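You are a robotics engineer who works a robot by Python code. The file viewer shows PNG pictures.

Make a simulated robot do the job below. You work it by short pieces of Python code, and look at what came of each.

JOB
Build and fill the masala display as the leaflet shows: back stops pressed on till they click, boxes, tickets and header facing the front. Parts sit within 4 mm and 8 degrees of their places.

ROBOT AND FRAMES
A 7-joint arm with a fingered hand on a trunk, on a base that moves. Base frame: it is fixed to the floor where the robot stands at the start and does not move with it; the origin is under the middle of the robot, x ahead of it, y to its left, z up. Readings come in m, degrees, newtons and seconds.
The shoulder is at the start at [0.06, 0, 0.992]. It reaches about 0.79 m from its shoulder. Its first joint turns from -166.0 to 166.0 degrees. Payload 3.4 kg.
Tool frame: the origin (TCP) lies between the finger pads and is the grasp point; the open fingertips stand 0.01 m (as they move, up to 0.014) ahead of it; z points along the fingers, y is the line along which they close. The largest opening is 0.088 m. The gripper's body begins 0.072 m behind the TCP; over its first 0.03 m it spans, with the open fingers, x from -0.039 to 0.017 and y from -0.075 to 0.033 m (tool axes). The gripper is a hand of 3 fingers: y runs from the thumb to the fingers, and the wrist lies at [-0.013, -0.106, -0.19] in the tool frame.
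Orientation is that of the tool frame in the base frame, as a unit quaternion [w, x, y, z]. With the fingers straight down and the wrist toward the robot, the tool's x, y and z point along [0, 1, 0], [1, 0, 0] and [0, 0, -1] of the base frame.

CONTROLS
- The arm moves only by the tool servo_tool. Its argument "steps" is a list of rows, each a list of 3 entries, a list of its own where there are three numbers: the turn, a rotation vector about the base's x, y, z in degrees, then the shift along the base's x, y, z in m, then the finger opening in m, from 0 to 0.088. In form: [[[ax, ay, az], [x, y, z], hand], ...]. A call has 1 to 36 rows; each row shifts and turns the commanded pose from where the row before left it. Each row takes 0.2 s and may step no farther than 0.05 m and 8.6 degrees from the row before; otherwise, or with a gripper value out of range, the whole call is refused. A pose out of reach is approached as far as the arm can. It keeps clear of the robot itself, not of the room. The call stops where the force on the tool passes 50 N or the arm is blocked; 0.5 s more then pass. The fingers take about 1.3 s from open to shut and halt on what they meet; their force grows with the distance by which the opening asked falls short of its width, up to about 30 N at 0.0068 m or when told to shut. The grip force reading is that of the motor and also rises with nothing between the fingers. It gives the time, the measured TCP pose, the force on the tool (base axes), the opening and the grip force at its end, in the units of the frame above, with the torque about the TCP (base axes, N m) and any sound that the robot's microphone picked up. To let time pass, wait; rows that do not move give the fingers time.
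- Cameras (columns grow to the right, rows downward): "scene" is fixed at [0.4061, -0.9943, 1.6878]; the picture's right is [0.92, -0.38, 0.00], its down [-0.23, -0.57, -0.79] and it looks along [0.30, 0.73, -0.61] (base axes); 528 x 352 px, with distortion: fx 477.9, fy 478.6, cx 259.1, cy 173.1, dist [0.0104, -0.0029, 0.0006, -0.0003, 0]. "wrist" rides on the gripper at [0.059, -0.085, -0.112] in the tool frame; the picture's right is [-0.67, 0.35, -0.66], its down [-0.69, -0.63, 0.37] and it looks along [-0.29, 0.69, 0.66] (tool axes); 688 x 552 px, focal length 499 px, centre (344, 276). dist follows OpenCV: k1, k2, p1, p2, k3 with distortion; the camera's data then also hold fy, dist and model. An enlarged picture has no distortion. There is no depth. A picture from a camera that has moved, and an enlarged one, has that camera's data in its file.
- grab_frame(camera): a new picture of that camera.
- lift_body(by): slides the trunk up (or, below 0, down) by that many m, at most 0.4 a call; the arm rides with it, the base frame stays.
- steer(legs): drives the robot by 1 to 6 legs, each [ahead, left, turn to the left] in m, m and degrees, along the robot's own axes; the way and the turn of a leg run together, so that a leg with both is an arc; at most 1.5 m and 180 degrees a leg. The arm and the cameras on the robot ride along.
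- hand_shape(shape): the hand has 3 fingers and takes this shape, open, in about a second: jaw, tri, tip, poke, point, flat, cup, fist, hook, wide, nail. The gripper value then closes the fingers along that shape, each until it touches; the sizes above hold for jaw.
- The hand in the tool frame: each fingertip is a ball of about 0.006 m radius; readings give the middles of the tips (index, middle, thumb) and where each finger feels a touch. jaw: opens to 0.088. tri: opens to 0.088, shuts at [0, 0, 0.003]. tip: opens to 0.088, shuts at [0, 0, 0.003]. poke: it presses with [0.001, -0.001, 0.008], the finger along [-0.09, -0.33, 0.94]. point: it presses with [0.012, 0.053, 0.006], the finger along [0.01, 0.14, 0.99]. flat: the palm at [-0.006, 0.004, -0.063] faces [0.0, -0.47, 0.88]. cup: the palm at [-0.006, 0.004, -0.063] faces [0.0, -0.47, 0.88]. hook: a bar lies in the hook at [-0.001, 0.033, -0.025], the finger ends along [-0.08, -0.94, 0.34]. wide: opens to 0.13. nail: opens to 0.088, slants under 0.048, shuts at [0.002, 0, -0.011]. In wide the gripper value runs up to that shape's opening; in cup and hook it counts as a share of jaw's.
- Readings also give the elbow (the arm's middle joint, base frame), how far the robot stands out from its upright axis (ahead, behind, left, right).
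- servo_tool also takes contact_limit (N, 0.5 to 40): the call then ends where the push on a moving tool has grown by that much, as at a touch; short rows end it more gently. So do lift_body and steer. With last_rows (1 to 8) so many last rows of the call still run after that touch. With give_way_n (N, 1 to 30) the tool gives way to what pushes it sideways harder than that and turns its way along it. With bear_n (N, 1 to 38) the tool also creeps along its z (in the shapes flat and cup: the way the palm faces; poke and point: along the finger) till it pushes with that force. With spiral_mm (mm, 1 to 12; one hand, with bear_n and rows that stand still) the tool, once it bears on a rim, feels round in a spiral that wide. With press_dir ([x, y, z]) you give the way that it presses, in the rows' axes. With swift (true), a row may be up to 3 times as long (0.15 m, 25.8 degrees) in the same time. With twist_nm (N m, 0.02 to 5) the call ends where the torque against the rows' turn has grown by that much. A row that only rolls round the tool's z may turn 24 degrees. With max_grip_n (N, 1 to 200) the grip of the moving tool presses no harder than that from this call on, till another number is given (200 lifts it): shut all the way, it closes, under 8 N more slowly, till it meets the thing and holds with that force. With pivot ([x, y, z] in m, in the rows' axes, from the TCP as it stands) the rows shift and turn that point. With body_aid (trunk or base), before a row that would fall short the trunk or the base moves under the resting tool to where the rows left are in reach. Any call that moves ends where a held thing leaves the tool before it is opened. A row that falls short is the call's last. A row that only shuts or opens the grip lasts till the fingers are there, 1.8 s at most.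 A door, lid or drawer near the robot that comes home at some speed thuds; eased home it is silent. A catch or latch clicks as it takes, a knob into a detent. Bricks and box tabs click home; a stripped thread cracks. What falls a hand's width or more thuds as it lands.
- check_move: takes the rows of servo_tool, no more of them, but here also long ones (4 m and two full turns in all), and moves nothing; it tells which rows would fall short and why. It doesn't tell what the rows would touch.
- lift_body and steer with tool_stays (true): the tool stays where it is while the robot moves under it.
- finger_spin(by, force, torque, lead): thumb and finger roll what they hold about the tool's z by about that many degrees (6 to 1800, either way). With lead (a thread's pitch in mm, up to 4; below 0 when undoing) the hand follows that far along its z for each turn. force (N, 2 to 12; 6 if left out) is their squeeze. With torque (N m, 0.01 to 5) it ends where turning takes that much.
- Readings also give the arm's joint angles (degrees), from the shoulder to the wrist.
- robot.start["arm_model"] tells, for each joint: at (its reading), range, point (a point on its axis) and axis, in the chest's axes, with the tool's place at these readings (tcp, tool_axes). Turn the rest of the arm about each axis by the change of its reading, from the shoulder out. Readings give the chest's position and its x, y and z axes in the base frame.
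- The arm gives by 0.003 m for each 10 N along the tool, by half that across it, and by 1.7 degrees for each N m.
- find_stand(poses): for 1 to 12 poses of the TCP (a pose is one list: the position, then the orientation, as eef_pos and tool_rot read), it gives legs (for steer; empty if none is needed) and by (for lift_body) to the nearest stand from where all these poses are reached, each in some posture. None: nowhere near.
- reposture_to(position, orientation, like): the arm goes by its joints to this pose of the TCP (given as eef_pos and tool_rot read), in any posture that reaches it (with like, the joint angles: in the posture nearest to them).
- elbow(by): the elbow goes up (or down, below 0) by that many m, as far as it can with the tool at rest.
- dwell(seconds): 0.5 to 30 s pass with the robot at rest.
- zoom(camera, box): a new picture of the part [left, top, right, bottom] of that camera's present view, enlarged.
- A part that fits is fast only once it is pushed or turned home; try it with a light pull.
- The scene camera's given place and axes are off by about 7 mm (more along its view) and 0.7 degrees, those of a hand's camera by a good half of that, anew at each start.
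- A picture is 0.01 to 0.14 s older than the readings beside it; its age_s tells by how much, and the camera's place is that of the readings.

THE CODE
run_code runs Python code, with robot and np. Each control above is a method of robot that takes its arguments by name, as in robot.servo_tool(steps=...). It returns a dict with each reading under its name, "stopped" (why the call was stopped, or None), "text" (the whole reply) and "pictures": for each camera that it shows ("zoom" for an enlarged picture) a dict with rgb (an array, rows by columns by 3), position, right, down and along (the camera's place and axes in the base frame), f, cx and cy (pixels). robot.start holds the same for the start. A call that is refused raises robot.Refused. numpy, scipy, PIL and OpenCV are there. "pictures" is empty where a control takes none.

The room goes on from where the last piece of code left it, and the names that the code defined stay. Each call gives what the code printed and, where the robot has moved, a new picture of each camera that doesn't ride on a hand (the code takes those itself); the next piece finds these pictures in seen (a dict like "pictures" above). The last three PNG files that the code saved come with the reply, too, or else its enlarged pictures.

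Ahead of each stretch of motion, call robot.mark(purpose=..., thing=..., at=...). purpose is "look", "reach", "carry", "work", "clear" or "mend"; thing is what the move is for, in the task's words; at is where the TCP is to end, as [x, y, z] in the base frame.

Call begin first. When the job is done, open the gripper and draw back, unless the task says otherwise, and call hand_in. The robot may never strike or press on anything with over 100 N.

Request:
begin()

```text
The code runs in /workdir/runs/start0.
time_s: 0.0
eef_pos: [0.3026, -0.25, 1.0979]
tool_rot: [0.001, 0.707, 0.707, 0.0]
contact_force: [0.0, -0.8, -0.6]
moment: [-0.03, 0.03, -0.01]
width: 0.0874
grasp_force: 0.1
shape: jaw
fingertips: [[0.005, 0.0495, 0.0023], [-0.0093, 0.0496, 0.0026], [0.0002, -0.0499, 0.0012]]
joint angles: [43.9, -11.0, -15.9, 100.6, 30.0, 72.2, -64.8]
elbow: [0.044, 0.0047, 1.2528]
trunk travel left (down, up): [-0.465, 0.125]
robot x, y, heading: [0.0004, 0.0018, 0.1]
stands out: [0.366, 0.245, 0.239, 0.31]
chest position: [-0.0017, 0.0011, 0.9925]
chest axes: [[1.0, 0.0, 0.0007], [0.0, 1.0, -0.0002], [-0.0007, 0.0002, 1.0]]
at 0 s; pictures: scene
```

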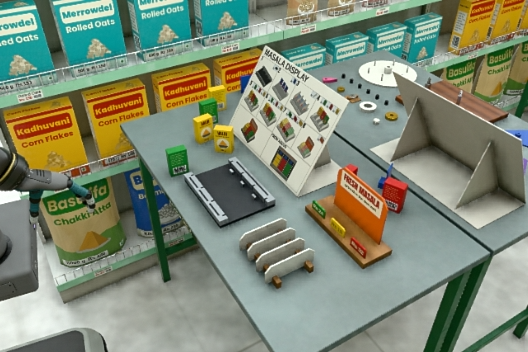

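```python
from PIL import Image
print(robot.start.keys())
print(robot.start['arm_model'])
print({k:v for k,v in robot.start['pictures']['scene'].items() if k!='rgb'})
def save(p,name):
    Image.fromarray(p['rgb']).save(name)
for i,b in enumerate([[225,35,355,200],[160,140,290,235],[150,75,250,185]]):
    r=robot.zoom(camera='scene',box=b)
    p=r['pictures']['zoom']; print(p['rgb'].shape,{k:v for k,v in p.items() if k!='rgb'})
    save(p,f'z{i}.png')
```

```text
dict_keys(['stopped', 'text', 'time_s', 'eef_pos', 'tool_rot', 'contact_force', 'moment', 'width', 'grasp_force', 'shape', 'fingertips', 'joint angles', 'elbow', 'trunk travel left (down, up)', 'robot x, y, heading', 'stands out', 'chest position', 'chest axes', 'pictures', 'arm_model'])
{'at': [43.88, -10.99, -15.86, 100.59, 30.0, 72.18, -64.77], 'range': [[-164.0, 164.0], [-84.0, 118.0], [-147.0, 147.0], [2.0, 147.0], [-164.0, 164.0], [-115.0, 115.0], [-172.0, 172.0]], 'point': [[0.0606, -0.0002, -0.1532], [0.0607, -0.0002, 0.0003], [0.0501, 0.0101, 0.077], [0.042, 0.0049, 0.2622], [0.091, -0.0816, 0.2963], [0.1983, -0.2635, 0.2961], [0.2404, -0.2635, 0.2402]], 'axis': [[-0.0007, 0.0002, -1.0], [0.6931, 0.7208, -0.0003], [-0.1367, 0.1319, 0.9818], [0.8601, 0.5075, 0.0516], [0.5082, -0.8612, -0.0009], [0.7229, 0.426, 0.544], [0.6012, 0.0002, -0.7991]], 'slides': [False, False, False, False, False, False, False], 'tcp': [0.3041, -0.2508, 0.1063], 'tool_axes': [[0.0001, 1.0, 0.0003], [1.0, -0.0001, -0.0008], [-0.0008, 0.0003, -1.0]]}
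{'position': array([ 0.4061, -0.9943,  1.6878]), 'right': array([ 0.9242, -0.3818,  0.    ]), 'down': array([-0.2348, -0.5683, -0.7886]), 'along': array([ 0.3011,  0.7288, -0.6149]), 'f': 477.9, 'cx': 259.1, 'cy': 173.1, 'fy': 478.6, 'dist': array([ 0.0104, -0.0029,  0.0006, -0.0003,  0.    ]), 'model': 'radial', 'age_s': 0.075}
(354, 528, 3) {'position': array([ 0.4061, -0.9943,  1.6878]), 'right': array([ 0.9242, -0.3818,  0.    ]), 'down': array([-0.2348, -0.5683, -0.7886]), 'along': array([ 0.3011,  0.7288, -0.6149]), 'f': 1027.1, 'cx': 197.6, 'cy': 296.3, 'age_s': 0.075}
(354, 528, 3) {'position': array([ 0.4061, -0.9943,  1.6878]), 'right': array([ 0.9242, -0.3818,  0.    ]), 'down': array([-0.2348, -0.5683, -0.7886]), 'along': array([ 0.3011,  0.7288, -0.6149]), 'f': 1785.1, 'cx': 391.1, 'cy': 123.4, 'age_s': 0.075}
(354, 528, 3) {'position': array([ 0.4061, -0.9943,  1.6878]), 'right': array([ 0.9242, -0.3818,  0.    ]), 'down': array([-0.2348, -0.5683, -0.7886]), 'along': array([ 0.3011,  0.7288, -0.6149]), 'f': 1541.8, 'cx': 454.5, 'cy': 315.8, 'age_s': 0.075}
at 0 s; pictures: z0.png, z1.png, z2.png
```

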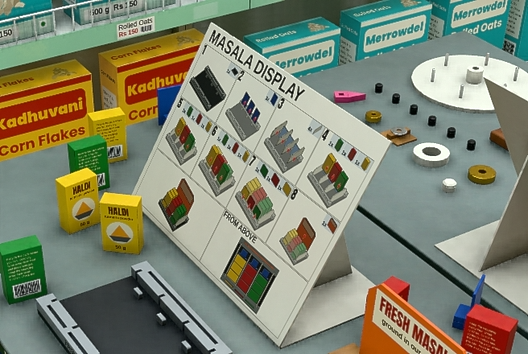

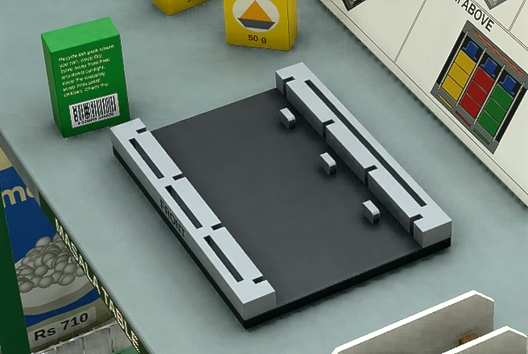

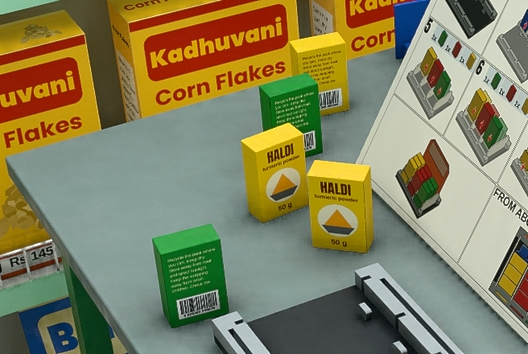

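```python
def zm(box,cam='scene',name=None,scale=2):
    r=robot.zoom(camera=cam,box=box)
    p=r['pictures']['zoom']
    if name:
        im=Image.fromarray(p['rgb'])
        im=im.resize((im.width*scale,im.height*scale),Image.LANCZOS); im.save(name)
    return p
zm([238,45,326,104],name='z0.png')
zm([240,85,328,144],name='z1.png')
zm([262,85,350,144],name='z2.png')
```

```text
at 0 s; pictures: z0.png, z1.png, z2.png
```

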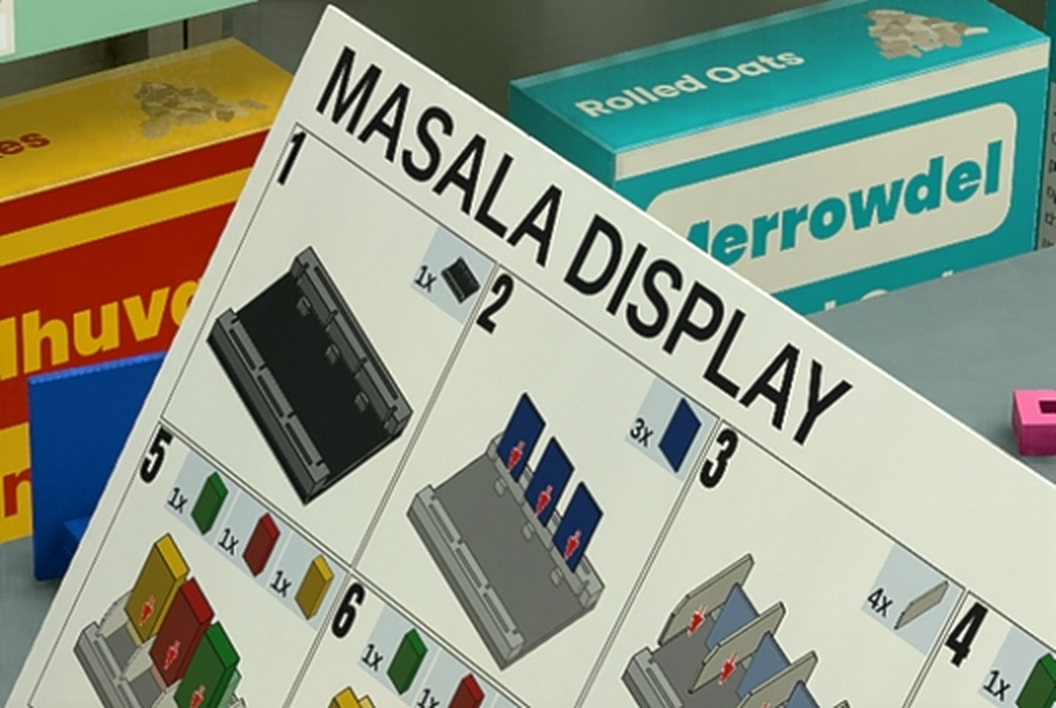

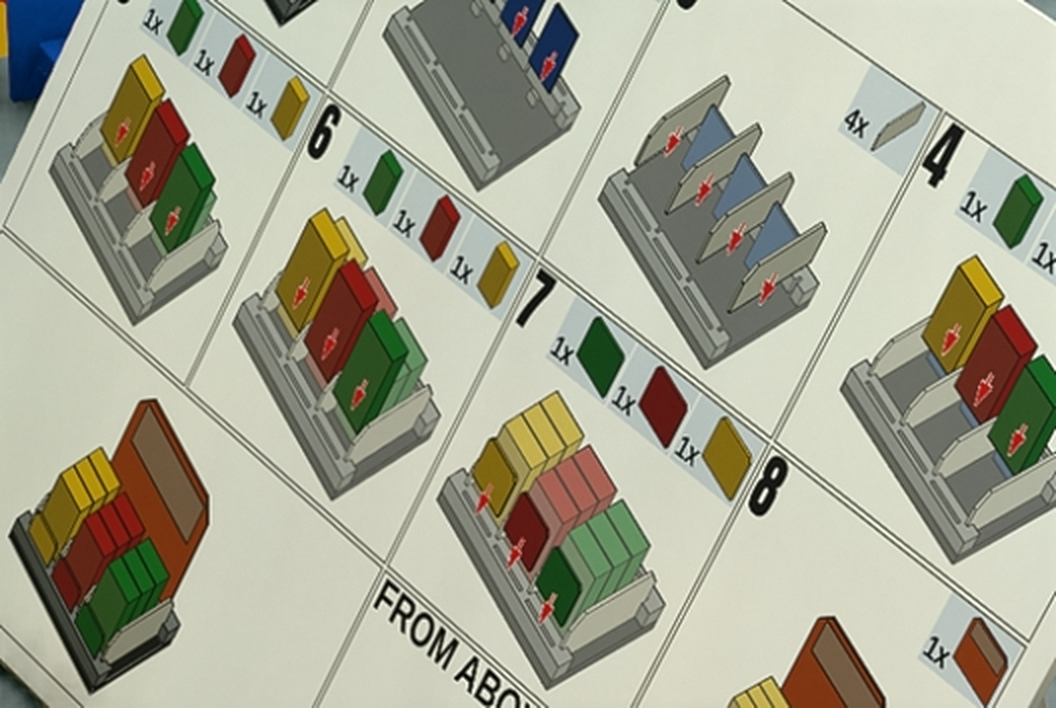

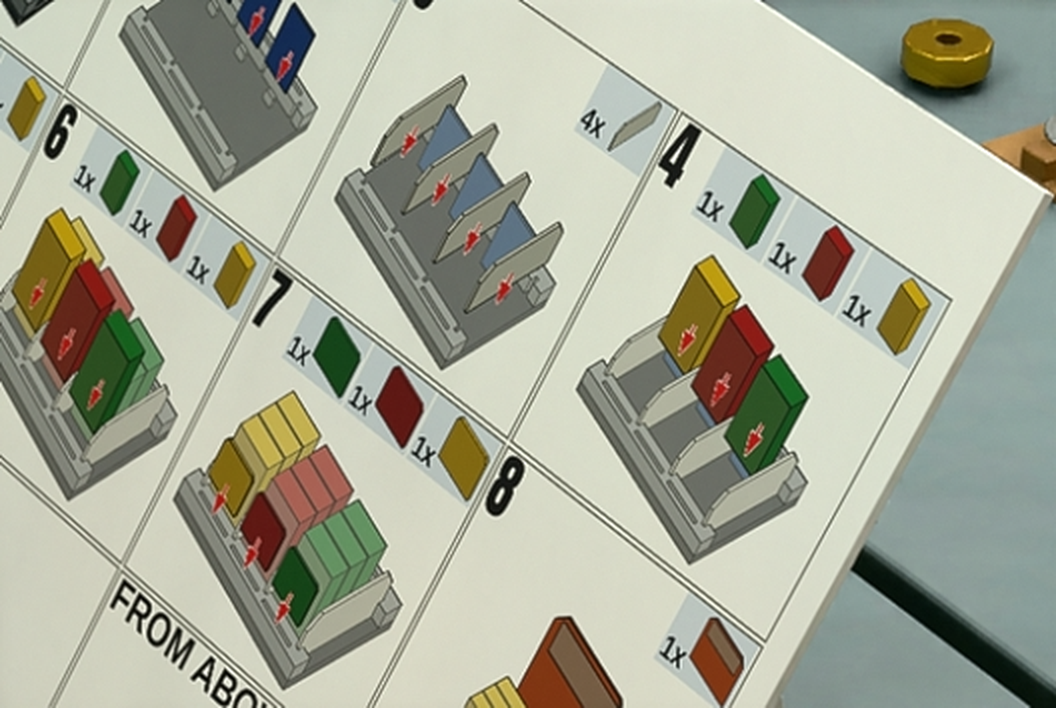

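```python
zm([245,125,333,184],name='z0.png')
zm([300,155,420,275],name='z1.png')
zm([228,205,328,295],name='z2.png')
```

```text
at 0 s; pictures: z0.png, z1.png, z2.png
```

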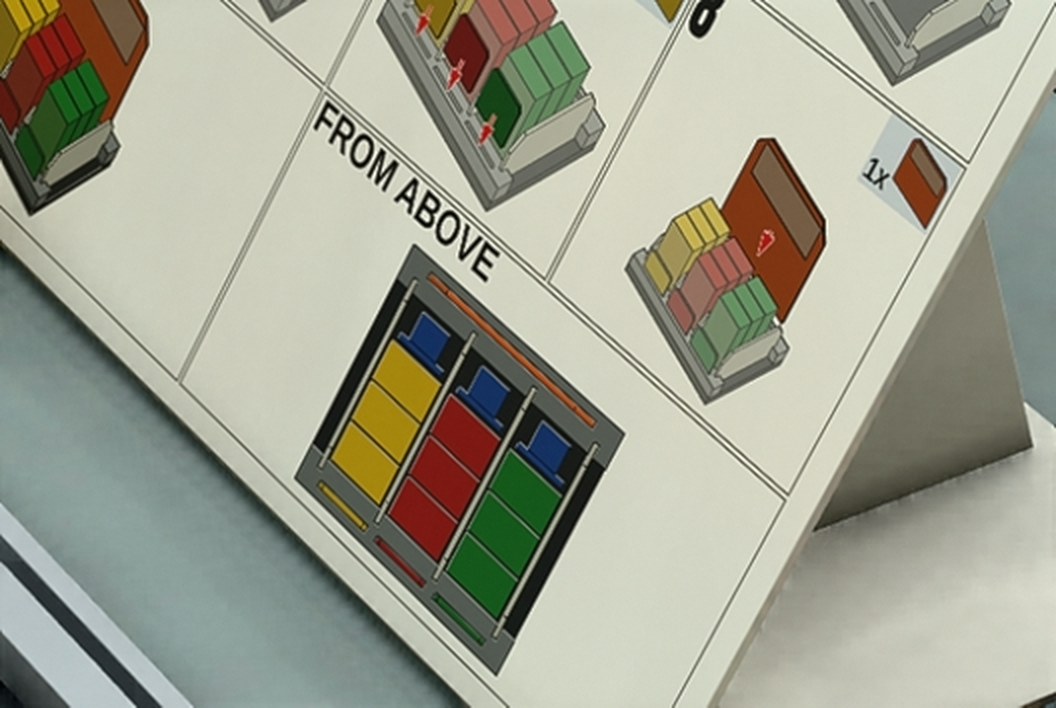

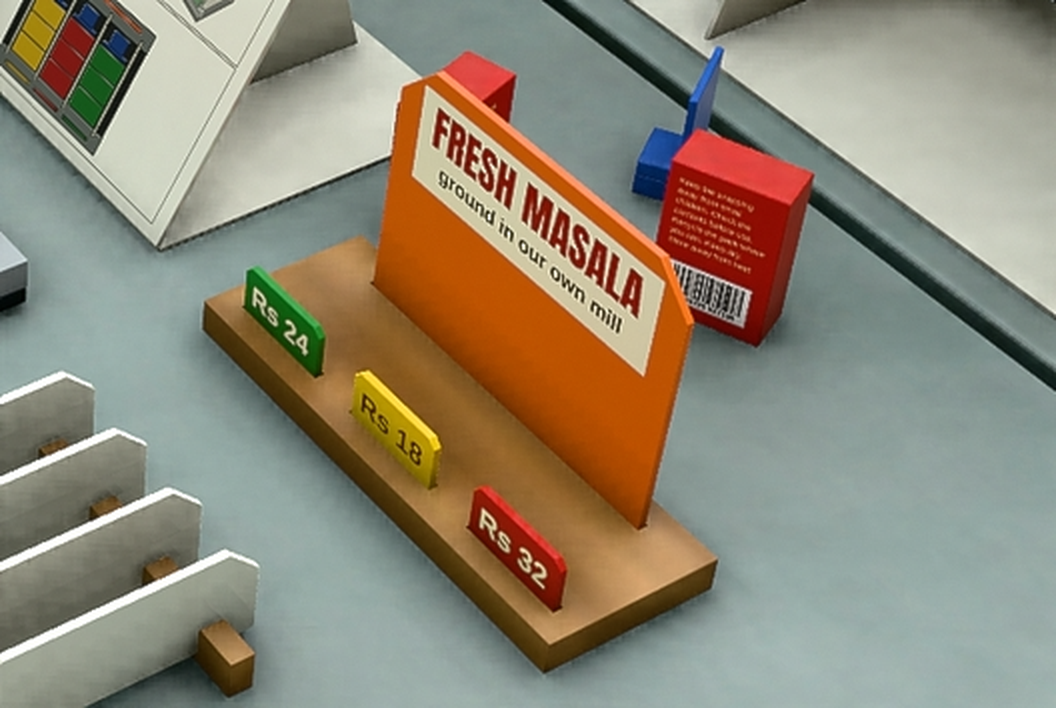

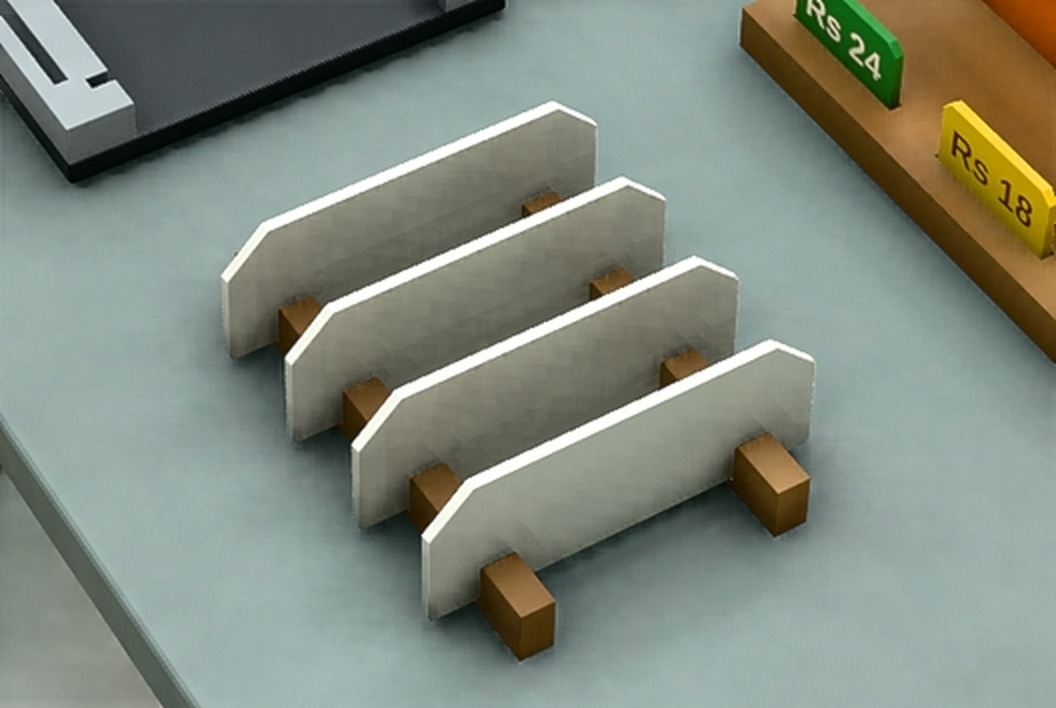

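```python
r=robot.grab_frame(camera='wrist'); p=r['pictures']['wrist']; save(p,'w0.png')
print({k:v for k,v in p.items() if k!='rgb'})
zm([180,150,280,230],name='z1.png')
zm([190,55,278,125],name='z2.png')
```

```text
{'position': array([ 0.2175, -0.1922,  1.2106]), 'right': array([ 0.3478, -0.6692,  0.6566]), 'down': array([-0.6295, -0.6857, -0.3653]), 'along': array([ 0.6948, -0.2862, -0.6598]), 'f': 499.3, 'cx': 344.0, 'cy': 276.0, 'age_s': 0.039}
at 0 s; pictures: w0.png, z1.png, z2.png
```

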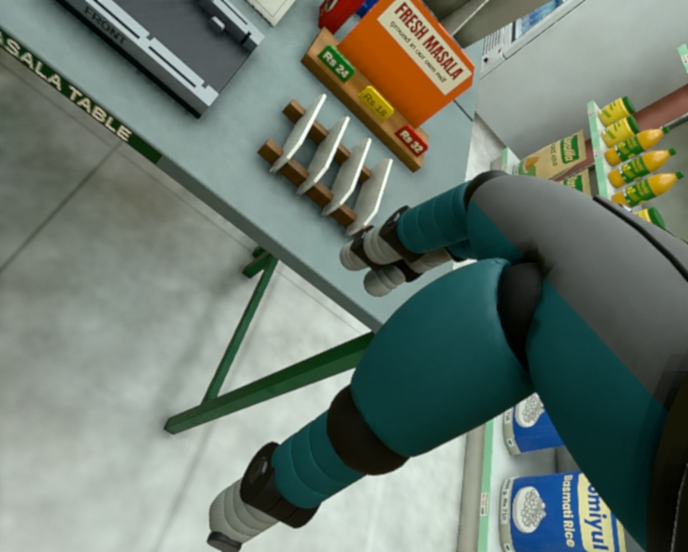

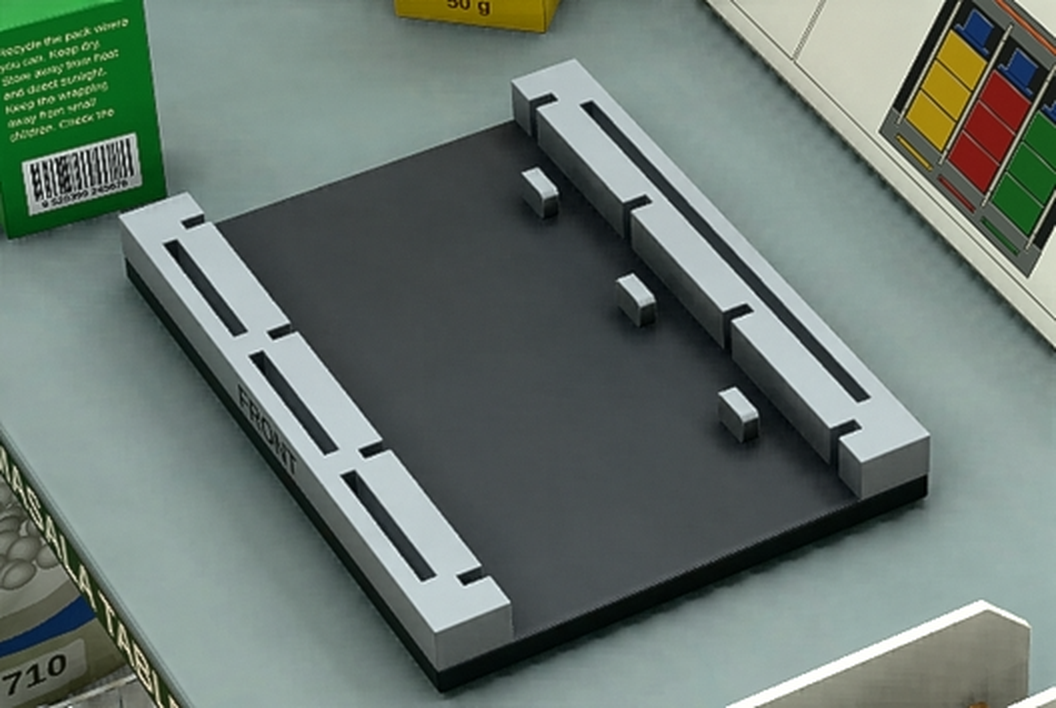

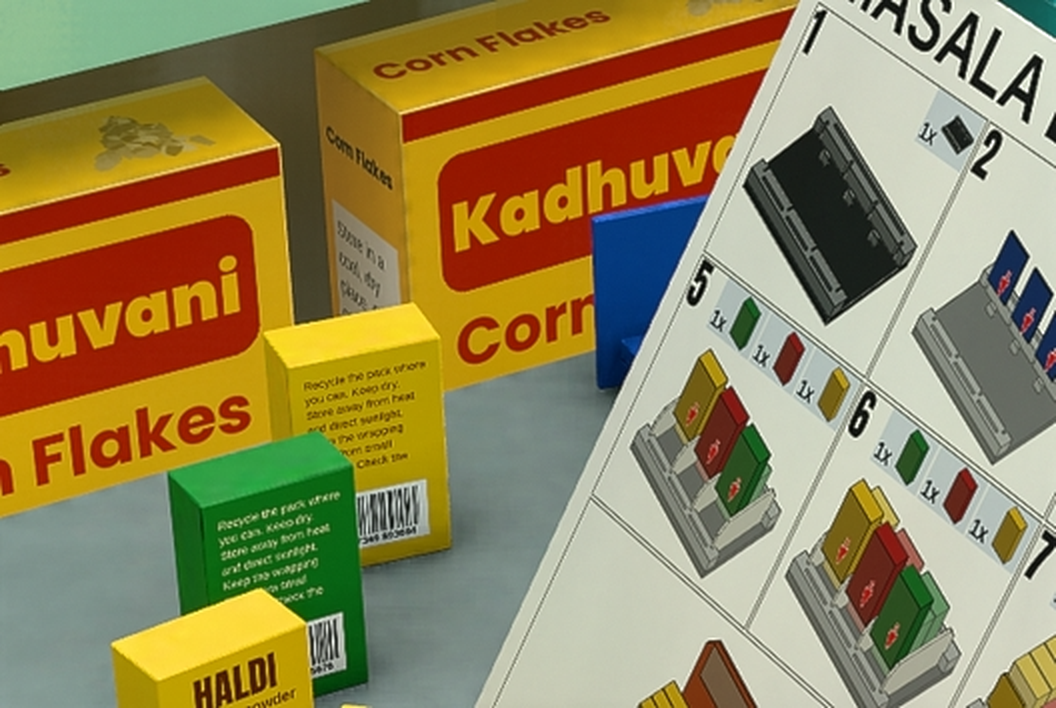

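```python
import pickle, cv2
from scipy.spatial.transform import Rotation as Rot
P={}
def Z(key,box,cam='scene',scale=2):
    r=robot.zoom(camera=cam,box=box)
    p=dict(r['pictures']['zoom']); P[key]=p
    im=Image.fromarray(p['rgb'])
    im=im.resize((im.width*scale,im.height*scale),Image.LANCZOS); im.save(key+'.png')
    p['s']=scale
    return p
def ray(p,u,v):
    s=p.get('s',1)
    u=(u+0.5)/s-0.5; v=(v+0.5)/s-0.5
    d=p['along']+p['right']*(u-p['cx'])/p['f']+p['down']*(v-p['cy'])/p.get('fy',p['f'])
    return np.array(p['position']),d/np.linalg.norm(d)
def onz(p,u,v,z):
    o,d=ray(p,u,v); return o+d*(z-o[2])/d[2]
def proj(p,X):
    s=p.get('s',1)
    X=np.atleast_2d(X)-p['position']
    a=X@p['along']
    u=p['cx']+p['f']*(X@p['right'])/a; v=p['cy']+p.get('fy',p['f'])*(X@p['down'])/a
    return np.stack([(u+.5)*s-.5,(v+.5)*s-.5],-1)
def tri(*obs):
    A=np.zeros((3,3));b=np.zeros(3);R=[]
    for p,u,v in obs:
        o,d=ray(p,u,v); M=np.eye(3)-np.outer(d,d);A+=M;b+=M@o;R.append((o,M))
    X=np.linalg.solve(A,b)
    return X,[round(float(np.linalg.norm(M@(X-o))),4) for o,M in R]
np.set_printoptions(precision=4,suppress=True,linewidth=160)
Z('wa',[60,0,290,140],'wrist')
Z('wb',[240,80,420,250],'wrist')
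Z('wc',[290,0,490,180],'wrist')
```

```text
at 0 s; pictures: wa.png, wb.png, wc.png
```

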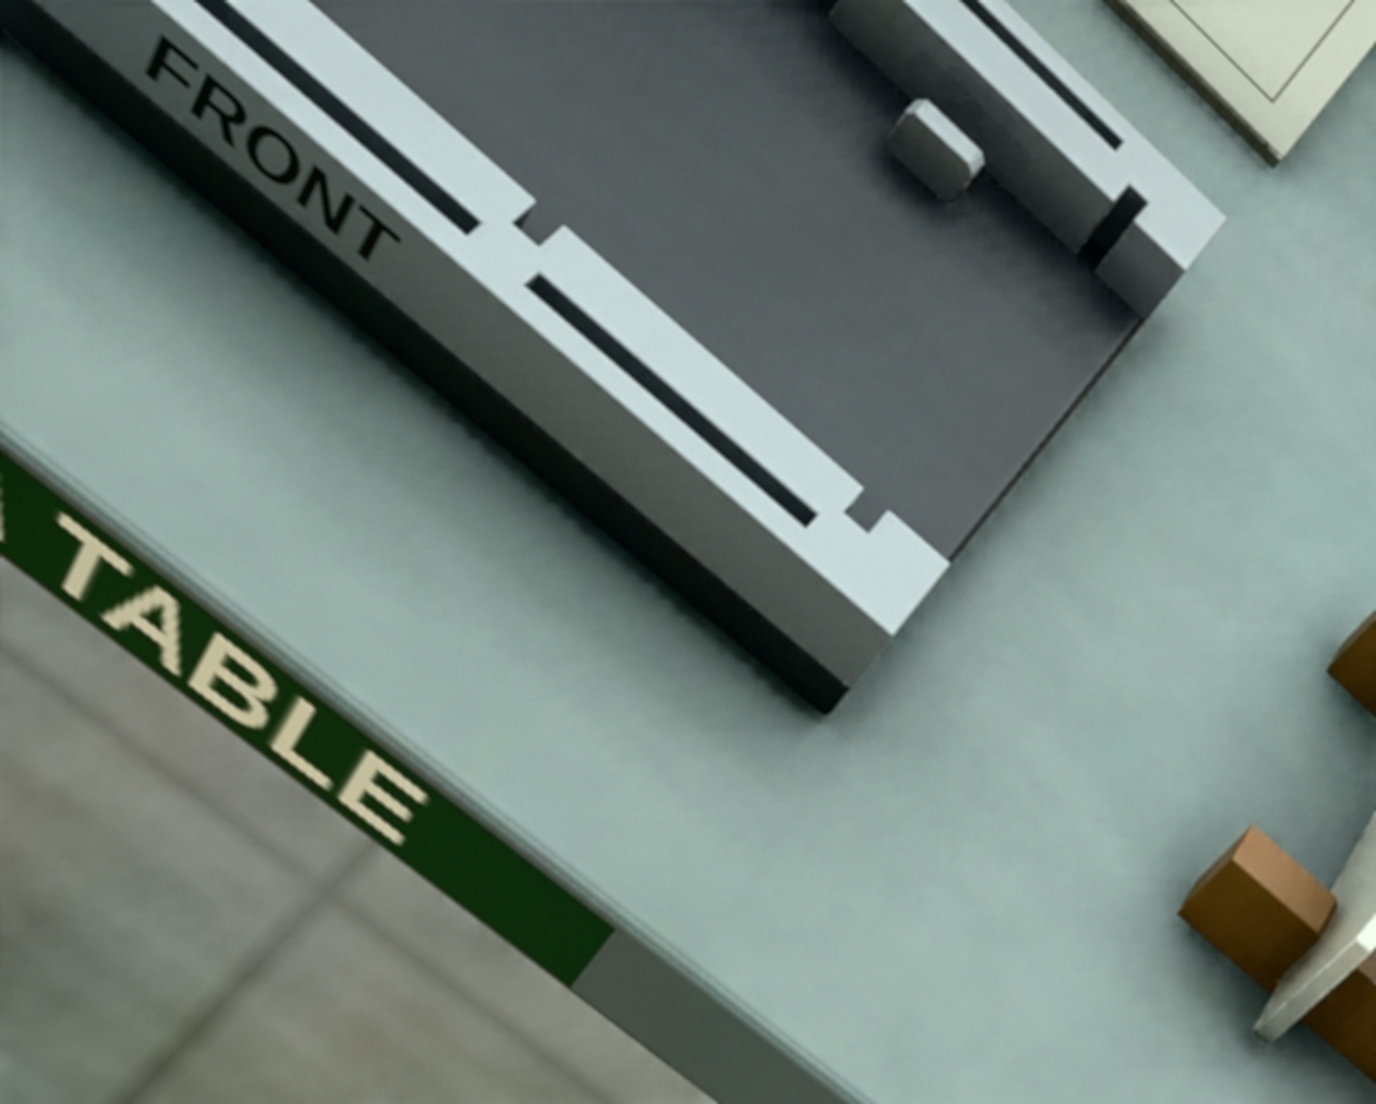

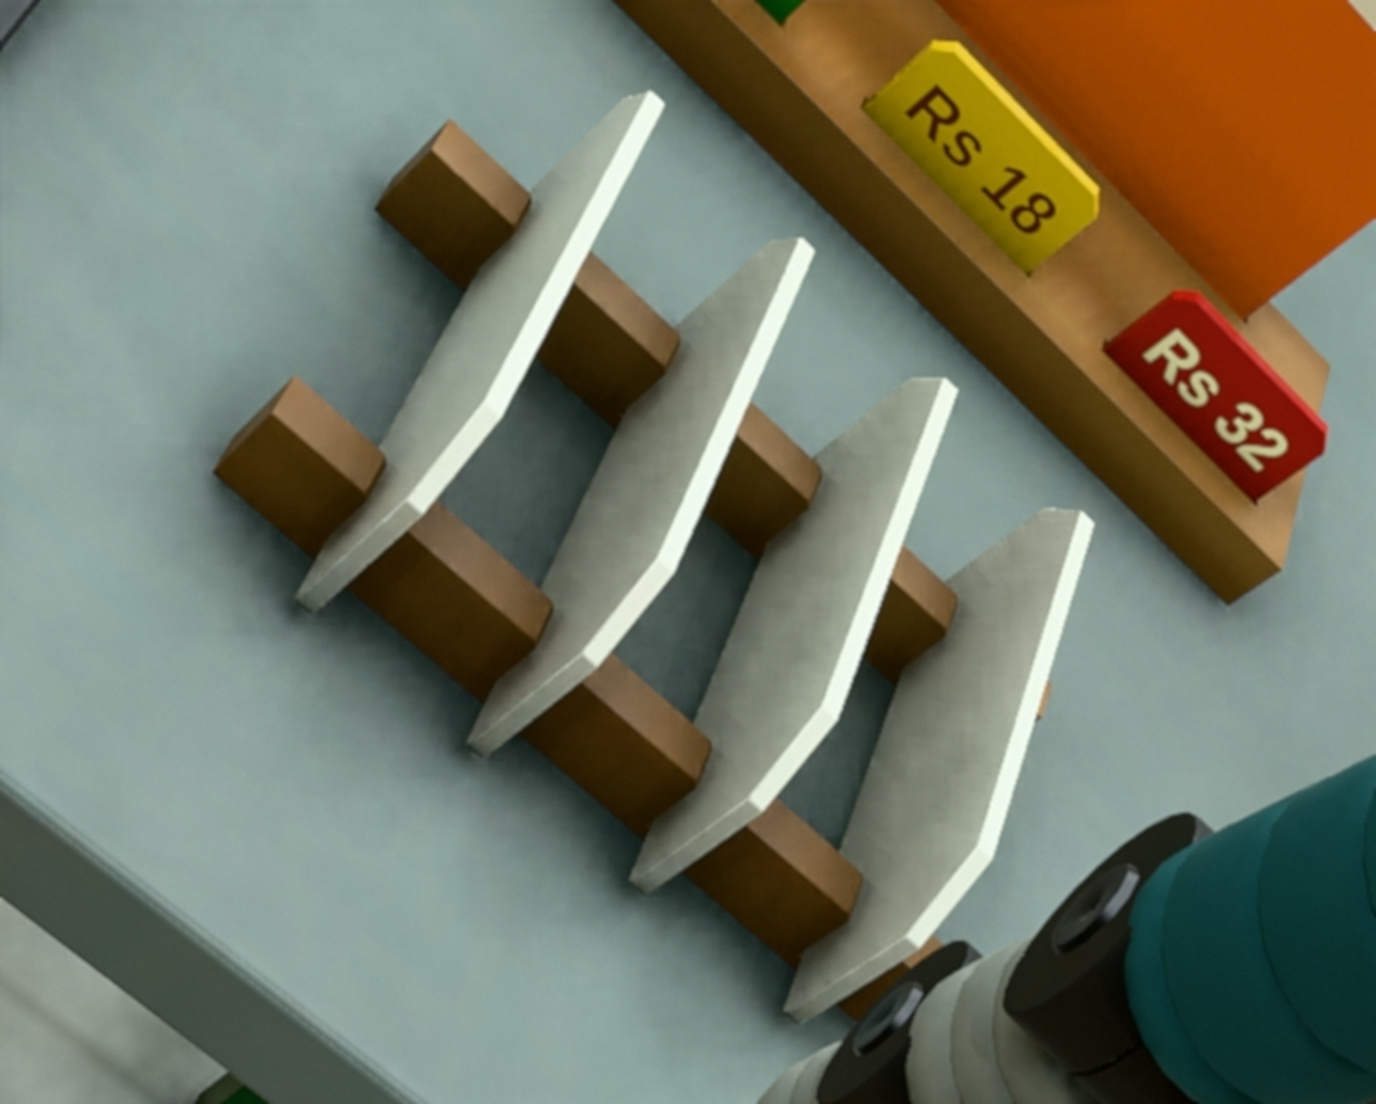

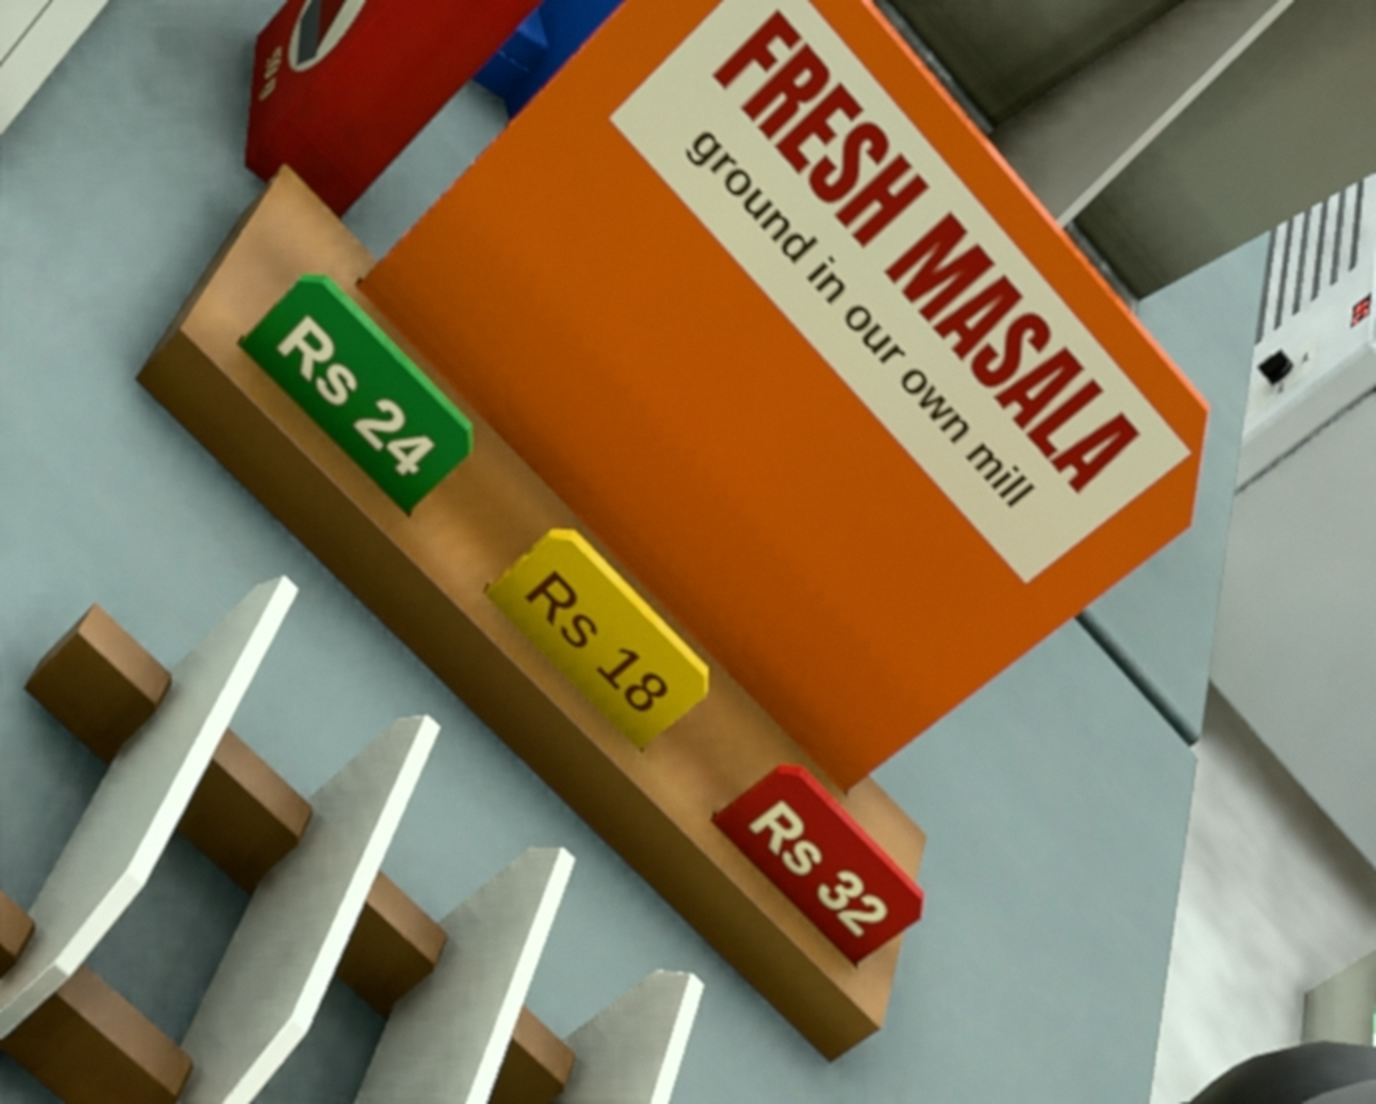

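```python
import os
Z('sa',[180,150,280,230]); Z('sb',[228,205,328,295]); Z('sc',[300,155,420,275]); Z('sd',[190,55,278,125]); 
for k in ['sa','sb','sc','sd']: os.remove(k+'.png')
sa,sb,sc,sd,wa,wb,wc=[P[k] for k in ['sa','sb','sc','sd','wa','wb','wc']]
T={
'base FR top':((sa,437,632),(wa,892,634)),
'base FR bot':((sa,441,692),(wa,826,714)),
'base FR mid':((sa,440,671),(wa,848,686)),
'frail R back top':((sa,511,601),(wa,949,564)),
'brail R front top':((sa,862,463),(wa,1186,269)),
'brail R back top':((sa,930,436),(wa,1226,218)),
'brail R front bot':((sa,862,498),(wa,1142,319)),
'ticket slot R end':((sa,436,576),(wa,817,514)),
'header slot R end':((sa,871,398),(wa,1123,141)),
'stand FR top':((sc,547,645),(wc,880,1027)),
'stand FR bot':((sc,545,672),(wc,832,1060)),
'stand FL top':((sc,204,301),(wc,181,330)),
'stand FL bot':((sc,203,329),(wc,137,379)),
'stand BR top':((sc,718,560),(wc,926,836)),
'hdr R bot':((sc,642,527),(wc,846,791)),
'hdr L bot':((sc,374,283),(wc,360,284)),
'hdr R shoulder':((sc,688,325),(wc,1190,526)),
'div4 top front':((sb,470,485),(wb,992,860)),
'div4 top back':((sb,776,346),(wb,1094,522)),
'div1 top front':((sb,267,231),(wb,503,414)),
'div1 top back':((sb,558,108),(wb,664,103)),
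'div4 bot front':((sb,431,621),(wb,800,1023)),
}
for k,o in T.items(): print(k,*tri(*o))
```

```text
base FR top [ 0.6555 -0.1233  0.8275] [0.0001, 0.0001]
base FR bot [ 0.6554 -0.123   0.8026] [0.0002, 0.0002]
base FR mid [ 0.6556 -0.123   0.8111] [0.0001, 0.0001]
frail R back top [ 0.6798 -0.1196  0.8281] [0.0002, 0.0002]
brail R front top [ 0.8006 -0.1011  0.8287] [0.0019, 0.0019]
brail R back top [ 0.8252 -0.0971  0.8287] [0.0022, 0.0022]
brail R front bot [ 0.8011 -0.1001  0.8124] [0.0012, 0.0012]
ticket slot R end [ 0.6632 -0.0998  0.8273] [0.0004, 0.0004]
header slot R end [ 0.8157 -0.0732  0.8281] [0.002, 0.002]
stand FR top [ 0.924  -0.3859  0.8261] [0.0027, 0.0027]
stand FR bot [ 0.9255 -0.3861  0.8088] [0.0022, 0.0022]
stand FL top [ 0.8927 -0.1448  0.8206] [0.0022, 0.0022]
stand FL bot [ 0.8933 -0.1449  0.8029] [0.0021, 0.0021]
stand BR top [ 1.0148 -0.3723  0.8253] [0.0031, 0.0031]
hdr R bot [ 0.9961 -0.3447  0.8248] [0.0026, 0.0026]
hdr L bot [ 0.9711 -0.1635  0.8216] [0.0031, 0.0031]
hdr R shoulder [ 0.9973 -0.3438  0.9389] [0.0036, 0.0036]
div4 top front [ 0.7044 -0.3405  0.8623] [0.0003, 0.0003]
div4 top back [ 0.811  -0.3238  0.8617] [0.0018, 0.0018]
div1 top front [ 0.6892 -0.2197  0.8586] [0.001, 0.001]
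div1 top back [ 0.7954 -0.2027  0.8584] [0.0019, 0.0019]
div4 bot front [ 0.6915 -0.3433  0.8115] [0.0002, 0.0002]
at 0 s; pictures: 018_zoom.png, 019_zoom.png, 020_zoom.png
```

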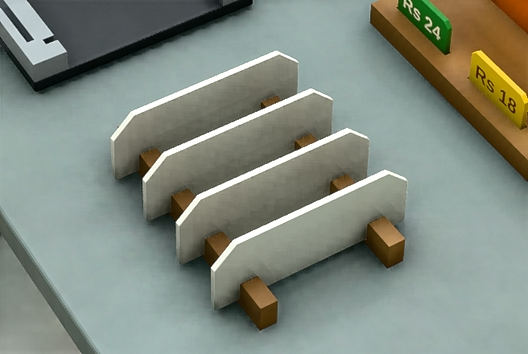

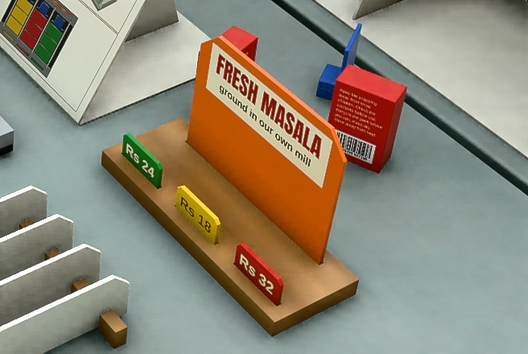

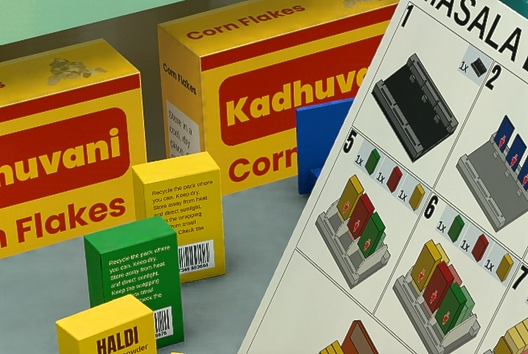

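```python
S0=dict(robot.start['pictures']['scene'])
zt=0.802
for k,(u,v) in {'table FL':(121,125),'table front pt':(270,350),'table BR':(491,254),'table right pt':(343,351),'leaf BL':(225,130),'leaf BR':(298,196),'leaf foot back R':(345,178),'t2 far':(385,50),'table back':(345,140)}.items():
    print(k,onz(S0,u,v,zt))
Z('se',[155,125,215,185]);Z('sf',[185,100,255,160]);Z('sg',[335,150,420,220])
```

```text
table FL [0.5014 0.4878 0.802 ]
table front pt [ 0.6361 -0.4958  0.802 ]
table BR [ 1.2465 -0.4645  0.802 ]
table right pt [ 0.773  -0.5548  0.802 ]
leaf BL [0.8235 0.3204 0.802 ]
leaf BR [ 0.9016 -0.0842  0.802 ]
leaf foot back R [ 1.067  -0.0639  0.802 ]
t2 far [1.7066 0.6704 0.802 ]
table back [1.1703 0.1114 0.802 ]
at 0 s; pictures: se.png, sf.png, sg.png
```

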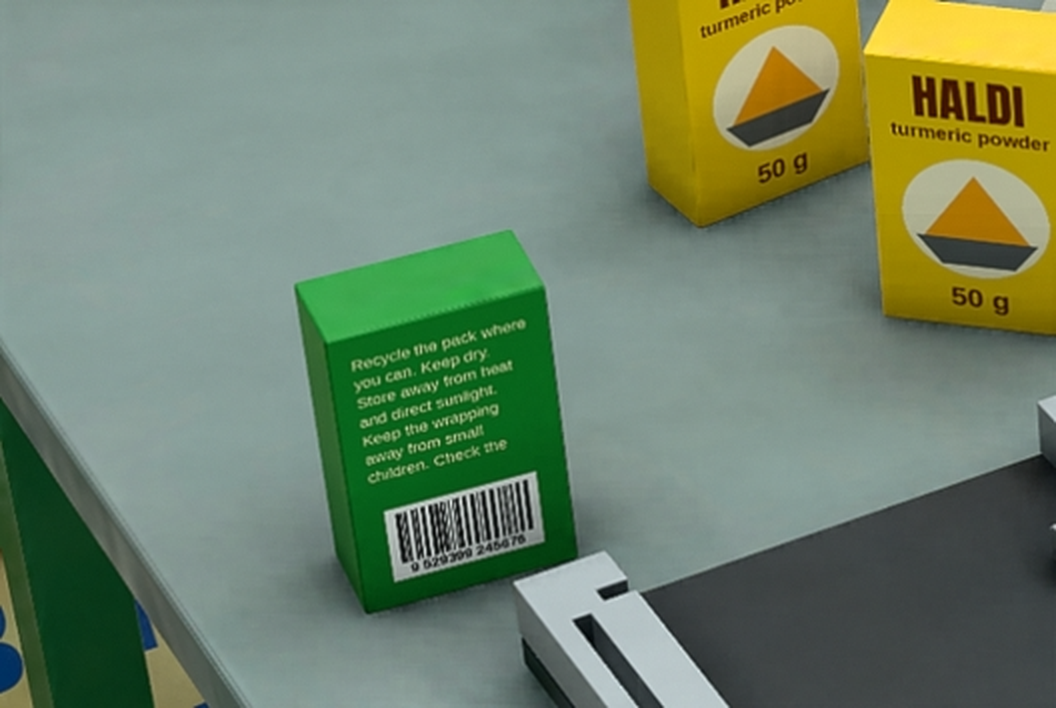

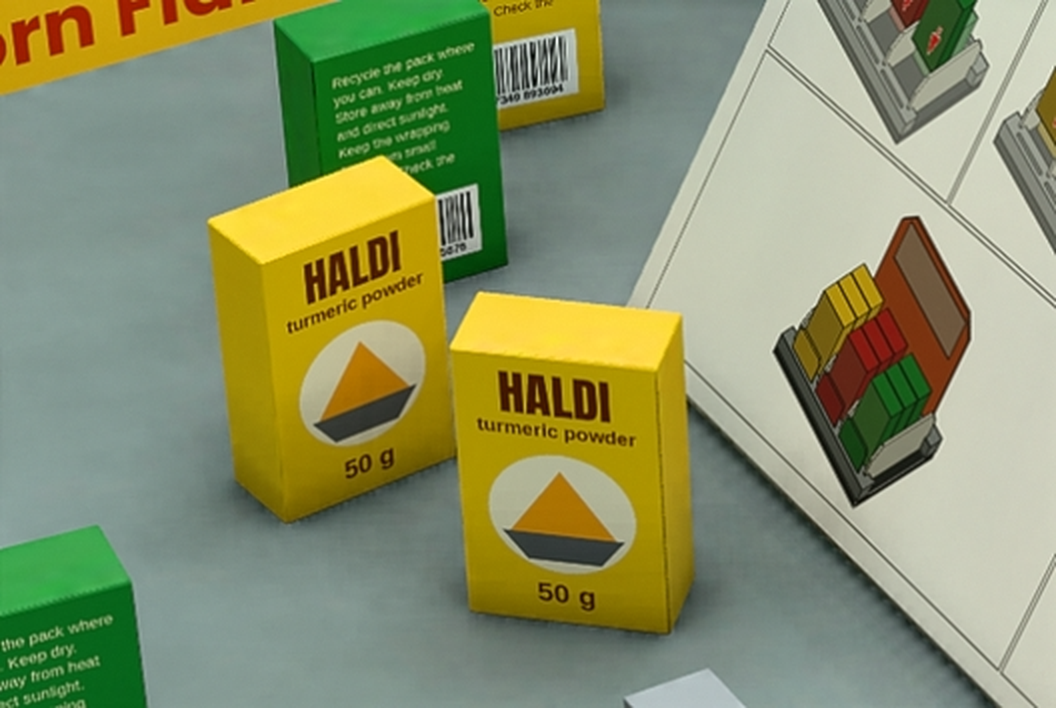

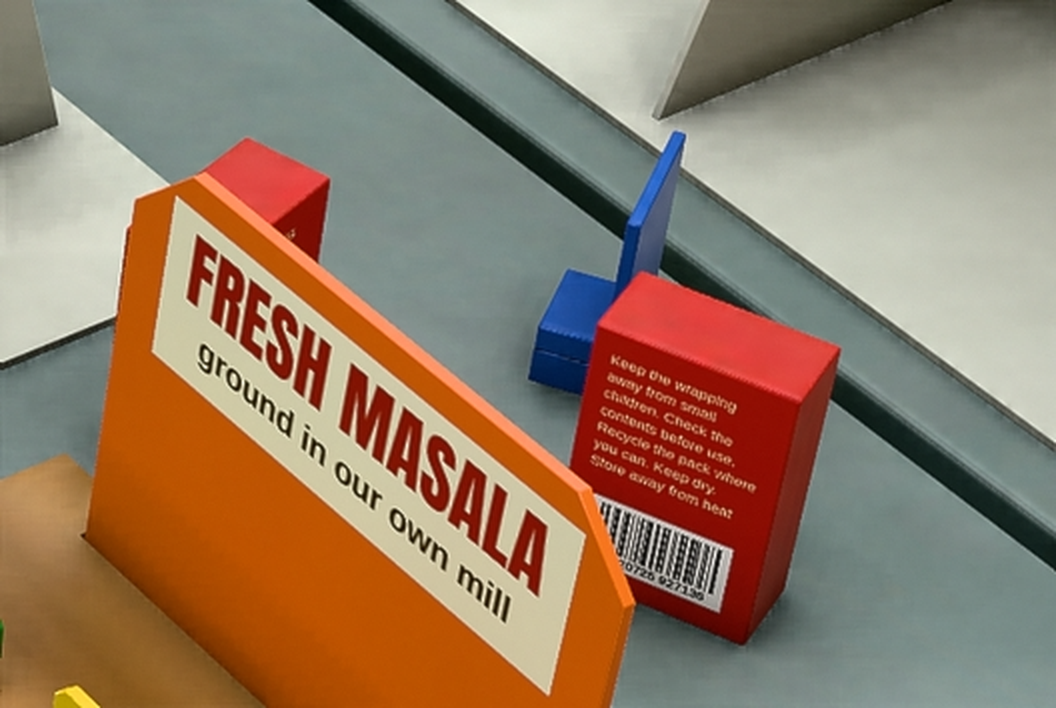

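```python
se,sf,sg=P['se'],P['sf'],P['sg']
def height(p,bot,top,z0):
    B=onz(p,*bot,z0); o,d=ray(p,*top)
    t=((B[:2]-o[:2])@d[:2])/(d[:2]@d[:2]); X=o+t*d
    return B,X
print(height(se,(367,613),(328,344),zt)); print(height(se,(577,557),(545,287),zt))
print(height(sf,(669,633),(660,372),zt)); print(height(sf,(285,521),(263,264),zt))
print(height(sg,(745,645),(800,403),zt))
def top(p,pts,z):
    X=np.array([onz(p,u,v,z) for u,v in pts]); 
    e=np.roll(X,-1,0)-X
    print('c',X.mean(0),'len',np.linalg.norm(e,axis=1),'ang',np.degrees(np.arctan2(e[:,1],e[:,0])))
    return X
H=zt+0.08
top(se,[(328,344),(545,287),(512,230),(295,284)],H)
top(sf,[(263,264),(434,196),(383,156),(208,220)],H)
top(sf,[(451,347),(660,372),(683,313),(479,292)],H)
top(sd,[(203,510),(352,458),(320,432),(167,473)],H)
top(sd,[(287,367),(441,339),(414,303),(263,331)],H)
top(sg,[(598,323),(800,403),(840,347),(642,271)],H)
print([onz(sg,u,v,H) for u,v in [(247,138),(330,179),(275,222)]])
print('stop',height(sg,(528,379),(537,330),zt), [onz(sg,u,v,zt+0.07) for u,v in [(680,133),(632,226)]])
print('stop2',height(sd,(600,388),(592,218),zt))
print('leaf top', height(P['sd'],(600,388),(592,218),zt))
```

```text
(array([0.591 , 0.1386, 0.802 ]), array([0.591 , 0.1386, 0.8855]))
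(array([0.6463, 0.1407, 0.802 ]), array([0.646 , 0.1408, 0.8862]))
(array([0.7984, 0.1817, 0.802 ]), array([0.7989, 0.1815, 0.8854]))
(array([0.7183, 0.2723, 0.802 ]), array([0.7188, 0.2722, 0.8852]))
(array([ 1.1225, -0.255 ,  0.802 ]), array([ 1.1218, -0.2543,  0.8863]))
c [0.619 0.159 0.882] len [0.0556 0.0273 0.056  0.0282] ang [   3.3206   91.9293 -177.5721  -87.2221]
c [0.7433 0.2984 0.882 ] len [0.0556 0.0264 0.056  0.0283] ang [  16.5658  104.1617 -165.4366  -75.009 ]
c [0.7849 0.2145 0.882 ] len [0.0568 0.029  0.0558 0.0276] ang [ -34.6766   58.0798  146.8094 -123.8148]
c [0.7905 0.3938 0.882 ] len [0.0583 0.0215 0.0565 0.0285] ang [  14.1261  101.7347 -172.7794  -82.1595]
c [0.8483 0.4716 0.882 ] len [0.0561 0.029  0.0558 0.0283] ang [ -1.1056  89.9542 179.5741 -90.6116]
c [ 1.1227 -0.2191  0.882 ] len [0.0562 0.0279 0.0554 0.0275] ang [ -58.328    32.6248  122.0868 -148.9162]
[array([ 1.0529, -0.0963,  0.882 ]), array([ 1.0642, -0.1213,  0.882 ]), array([ 1.0401, -0.1322,  0.882 ])]
stop (array([ 1.1316, -0.1378,  0.802 ]), array([ 1.1314, -0.1377,  0.82  ])) [array([ 1.1748, -0.1296,  0.872 ]), array([ 1.1376, -0.1605,  0.872 ])]
stop2 (array([0.9657, 0.541 , 0.802 ]), array([0.9645, 0.5414, 0.8725]))
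leaf top (array([0.9657, 0.541 , 0.802 ]), array([0.9645, 0.5414, 0.8725]))
at 0 s; pictures: none, as the robot has not moved
```

```python
zr=0.828
pts={'FL':(120,214),'FLb':(189,192),'FR':(437,632),'FRb':(511,601),'BLf':(512,81),'BL':(576,59),'BRf':(862,463),'BR':(930,436),
't1a':(163,243),'t1b':(178,239),'t1c':(248,332),'t1d':(234,337),'t2a':(248,355),'t2c':(339,450),'t3a':(340,476),'t3c':(436,576),
'ha':(580,105),'hb':(593,101),'hc':(871,398),'hd':(857,403),
'f1':(181,221),'f1b':(203,213),'f2':(266,332),'f3':(358,451),'f4':(456,576),'b1':(551,93),'b2':(645,195),'b3':(747,304),'b4':(855,420)}
W={k:onz(sa,*v,zr) for k,v in pts.items()}
ey=(W['FL']-W['FR'])+(W['BL']-W['BR']); ey/=np.linalg.norm(ey); ex=np.cross(ey,[0,0,1]); C=(W['FL']+W['FR']+W['BL']+W['BR'])/4
print(C,np.degrees(np.arctan2(ex[1],ex[0])))
for k,v in W.items(): print(k,np.round(1000*np.array([(v-C)@ex,(v-C)@ey]),1))
for uv in [(536,175),(632,281),(736,394)]:
    v=onz(sa,*uv,0.823); print('peg',np.round(1000*np.array([(v-C)@ex,(v-C)@ey]),1))
BL=onz(S0,225,130,zt);BR=onz(S0,298,196,zt);e=(BL-BR)/np.linalg.norm(BL-BR)
for B,uv in [(BL,(265,45)),(BR,(348,101))]:
    o,d=ray(S0,*uv); print('leaf top',o+d*((B-o)@e)/(d@e))
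Z('t0',[0,130,200,352]);Z('t1',[330,200,528,352]);Z('t2',[235,135,315,190])
```

```text
[0.7233 0.0023 0.828 ] 8.147906878365502
FL [-85.3 115. ]
FLb [-60.8 114.3]
FR [ -85.2 -115.3]
FRb [ -60.5 -114.6]
BLf [ 60.3 114.9]
BL [ 85.3 115.1]
BRf [  60.6 -114.9]
BR [  85.2 -114.8]
t1a [-79.4  93.7]
t1b [-74.3  93.1]
t1c [-74.7  38.1]
t1d [-79.6  38.1]
t2a [-79.5  27.7]
t2c [-74.6 -27.9]
t3a [-79.6 -38.9]
t3c [-74.6 -93.7]
ha [73.8 90.9]
hb [78.7 90.7]
hc [ 78.9 -90.2]
hd [ 73.9 -90. ]
f1 [-69.5 101.4]
f1b [-61.5 101.6]
f2 [-69.8  35.2]
f3 [-69.8 -31.3]
f4 [-69.5 -96.7]
b1 [ 68.5 102. ]
b2 [68.5 36. ]
b3 [ 68.9 -30.5]
b4 [ 69.2 -96.6]
peg [45.4 69.8]
peg [45.8  4. ]
peg [ 46.6 -62. ]
leaf top [0.9824 0.3511 1.0677]
leaf top [ 1.0478 -0.056   1.0616]
at 0 s; pictures: t0.png, t1.png, t2.png
```

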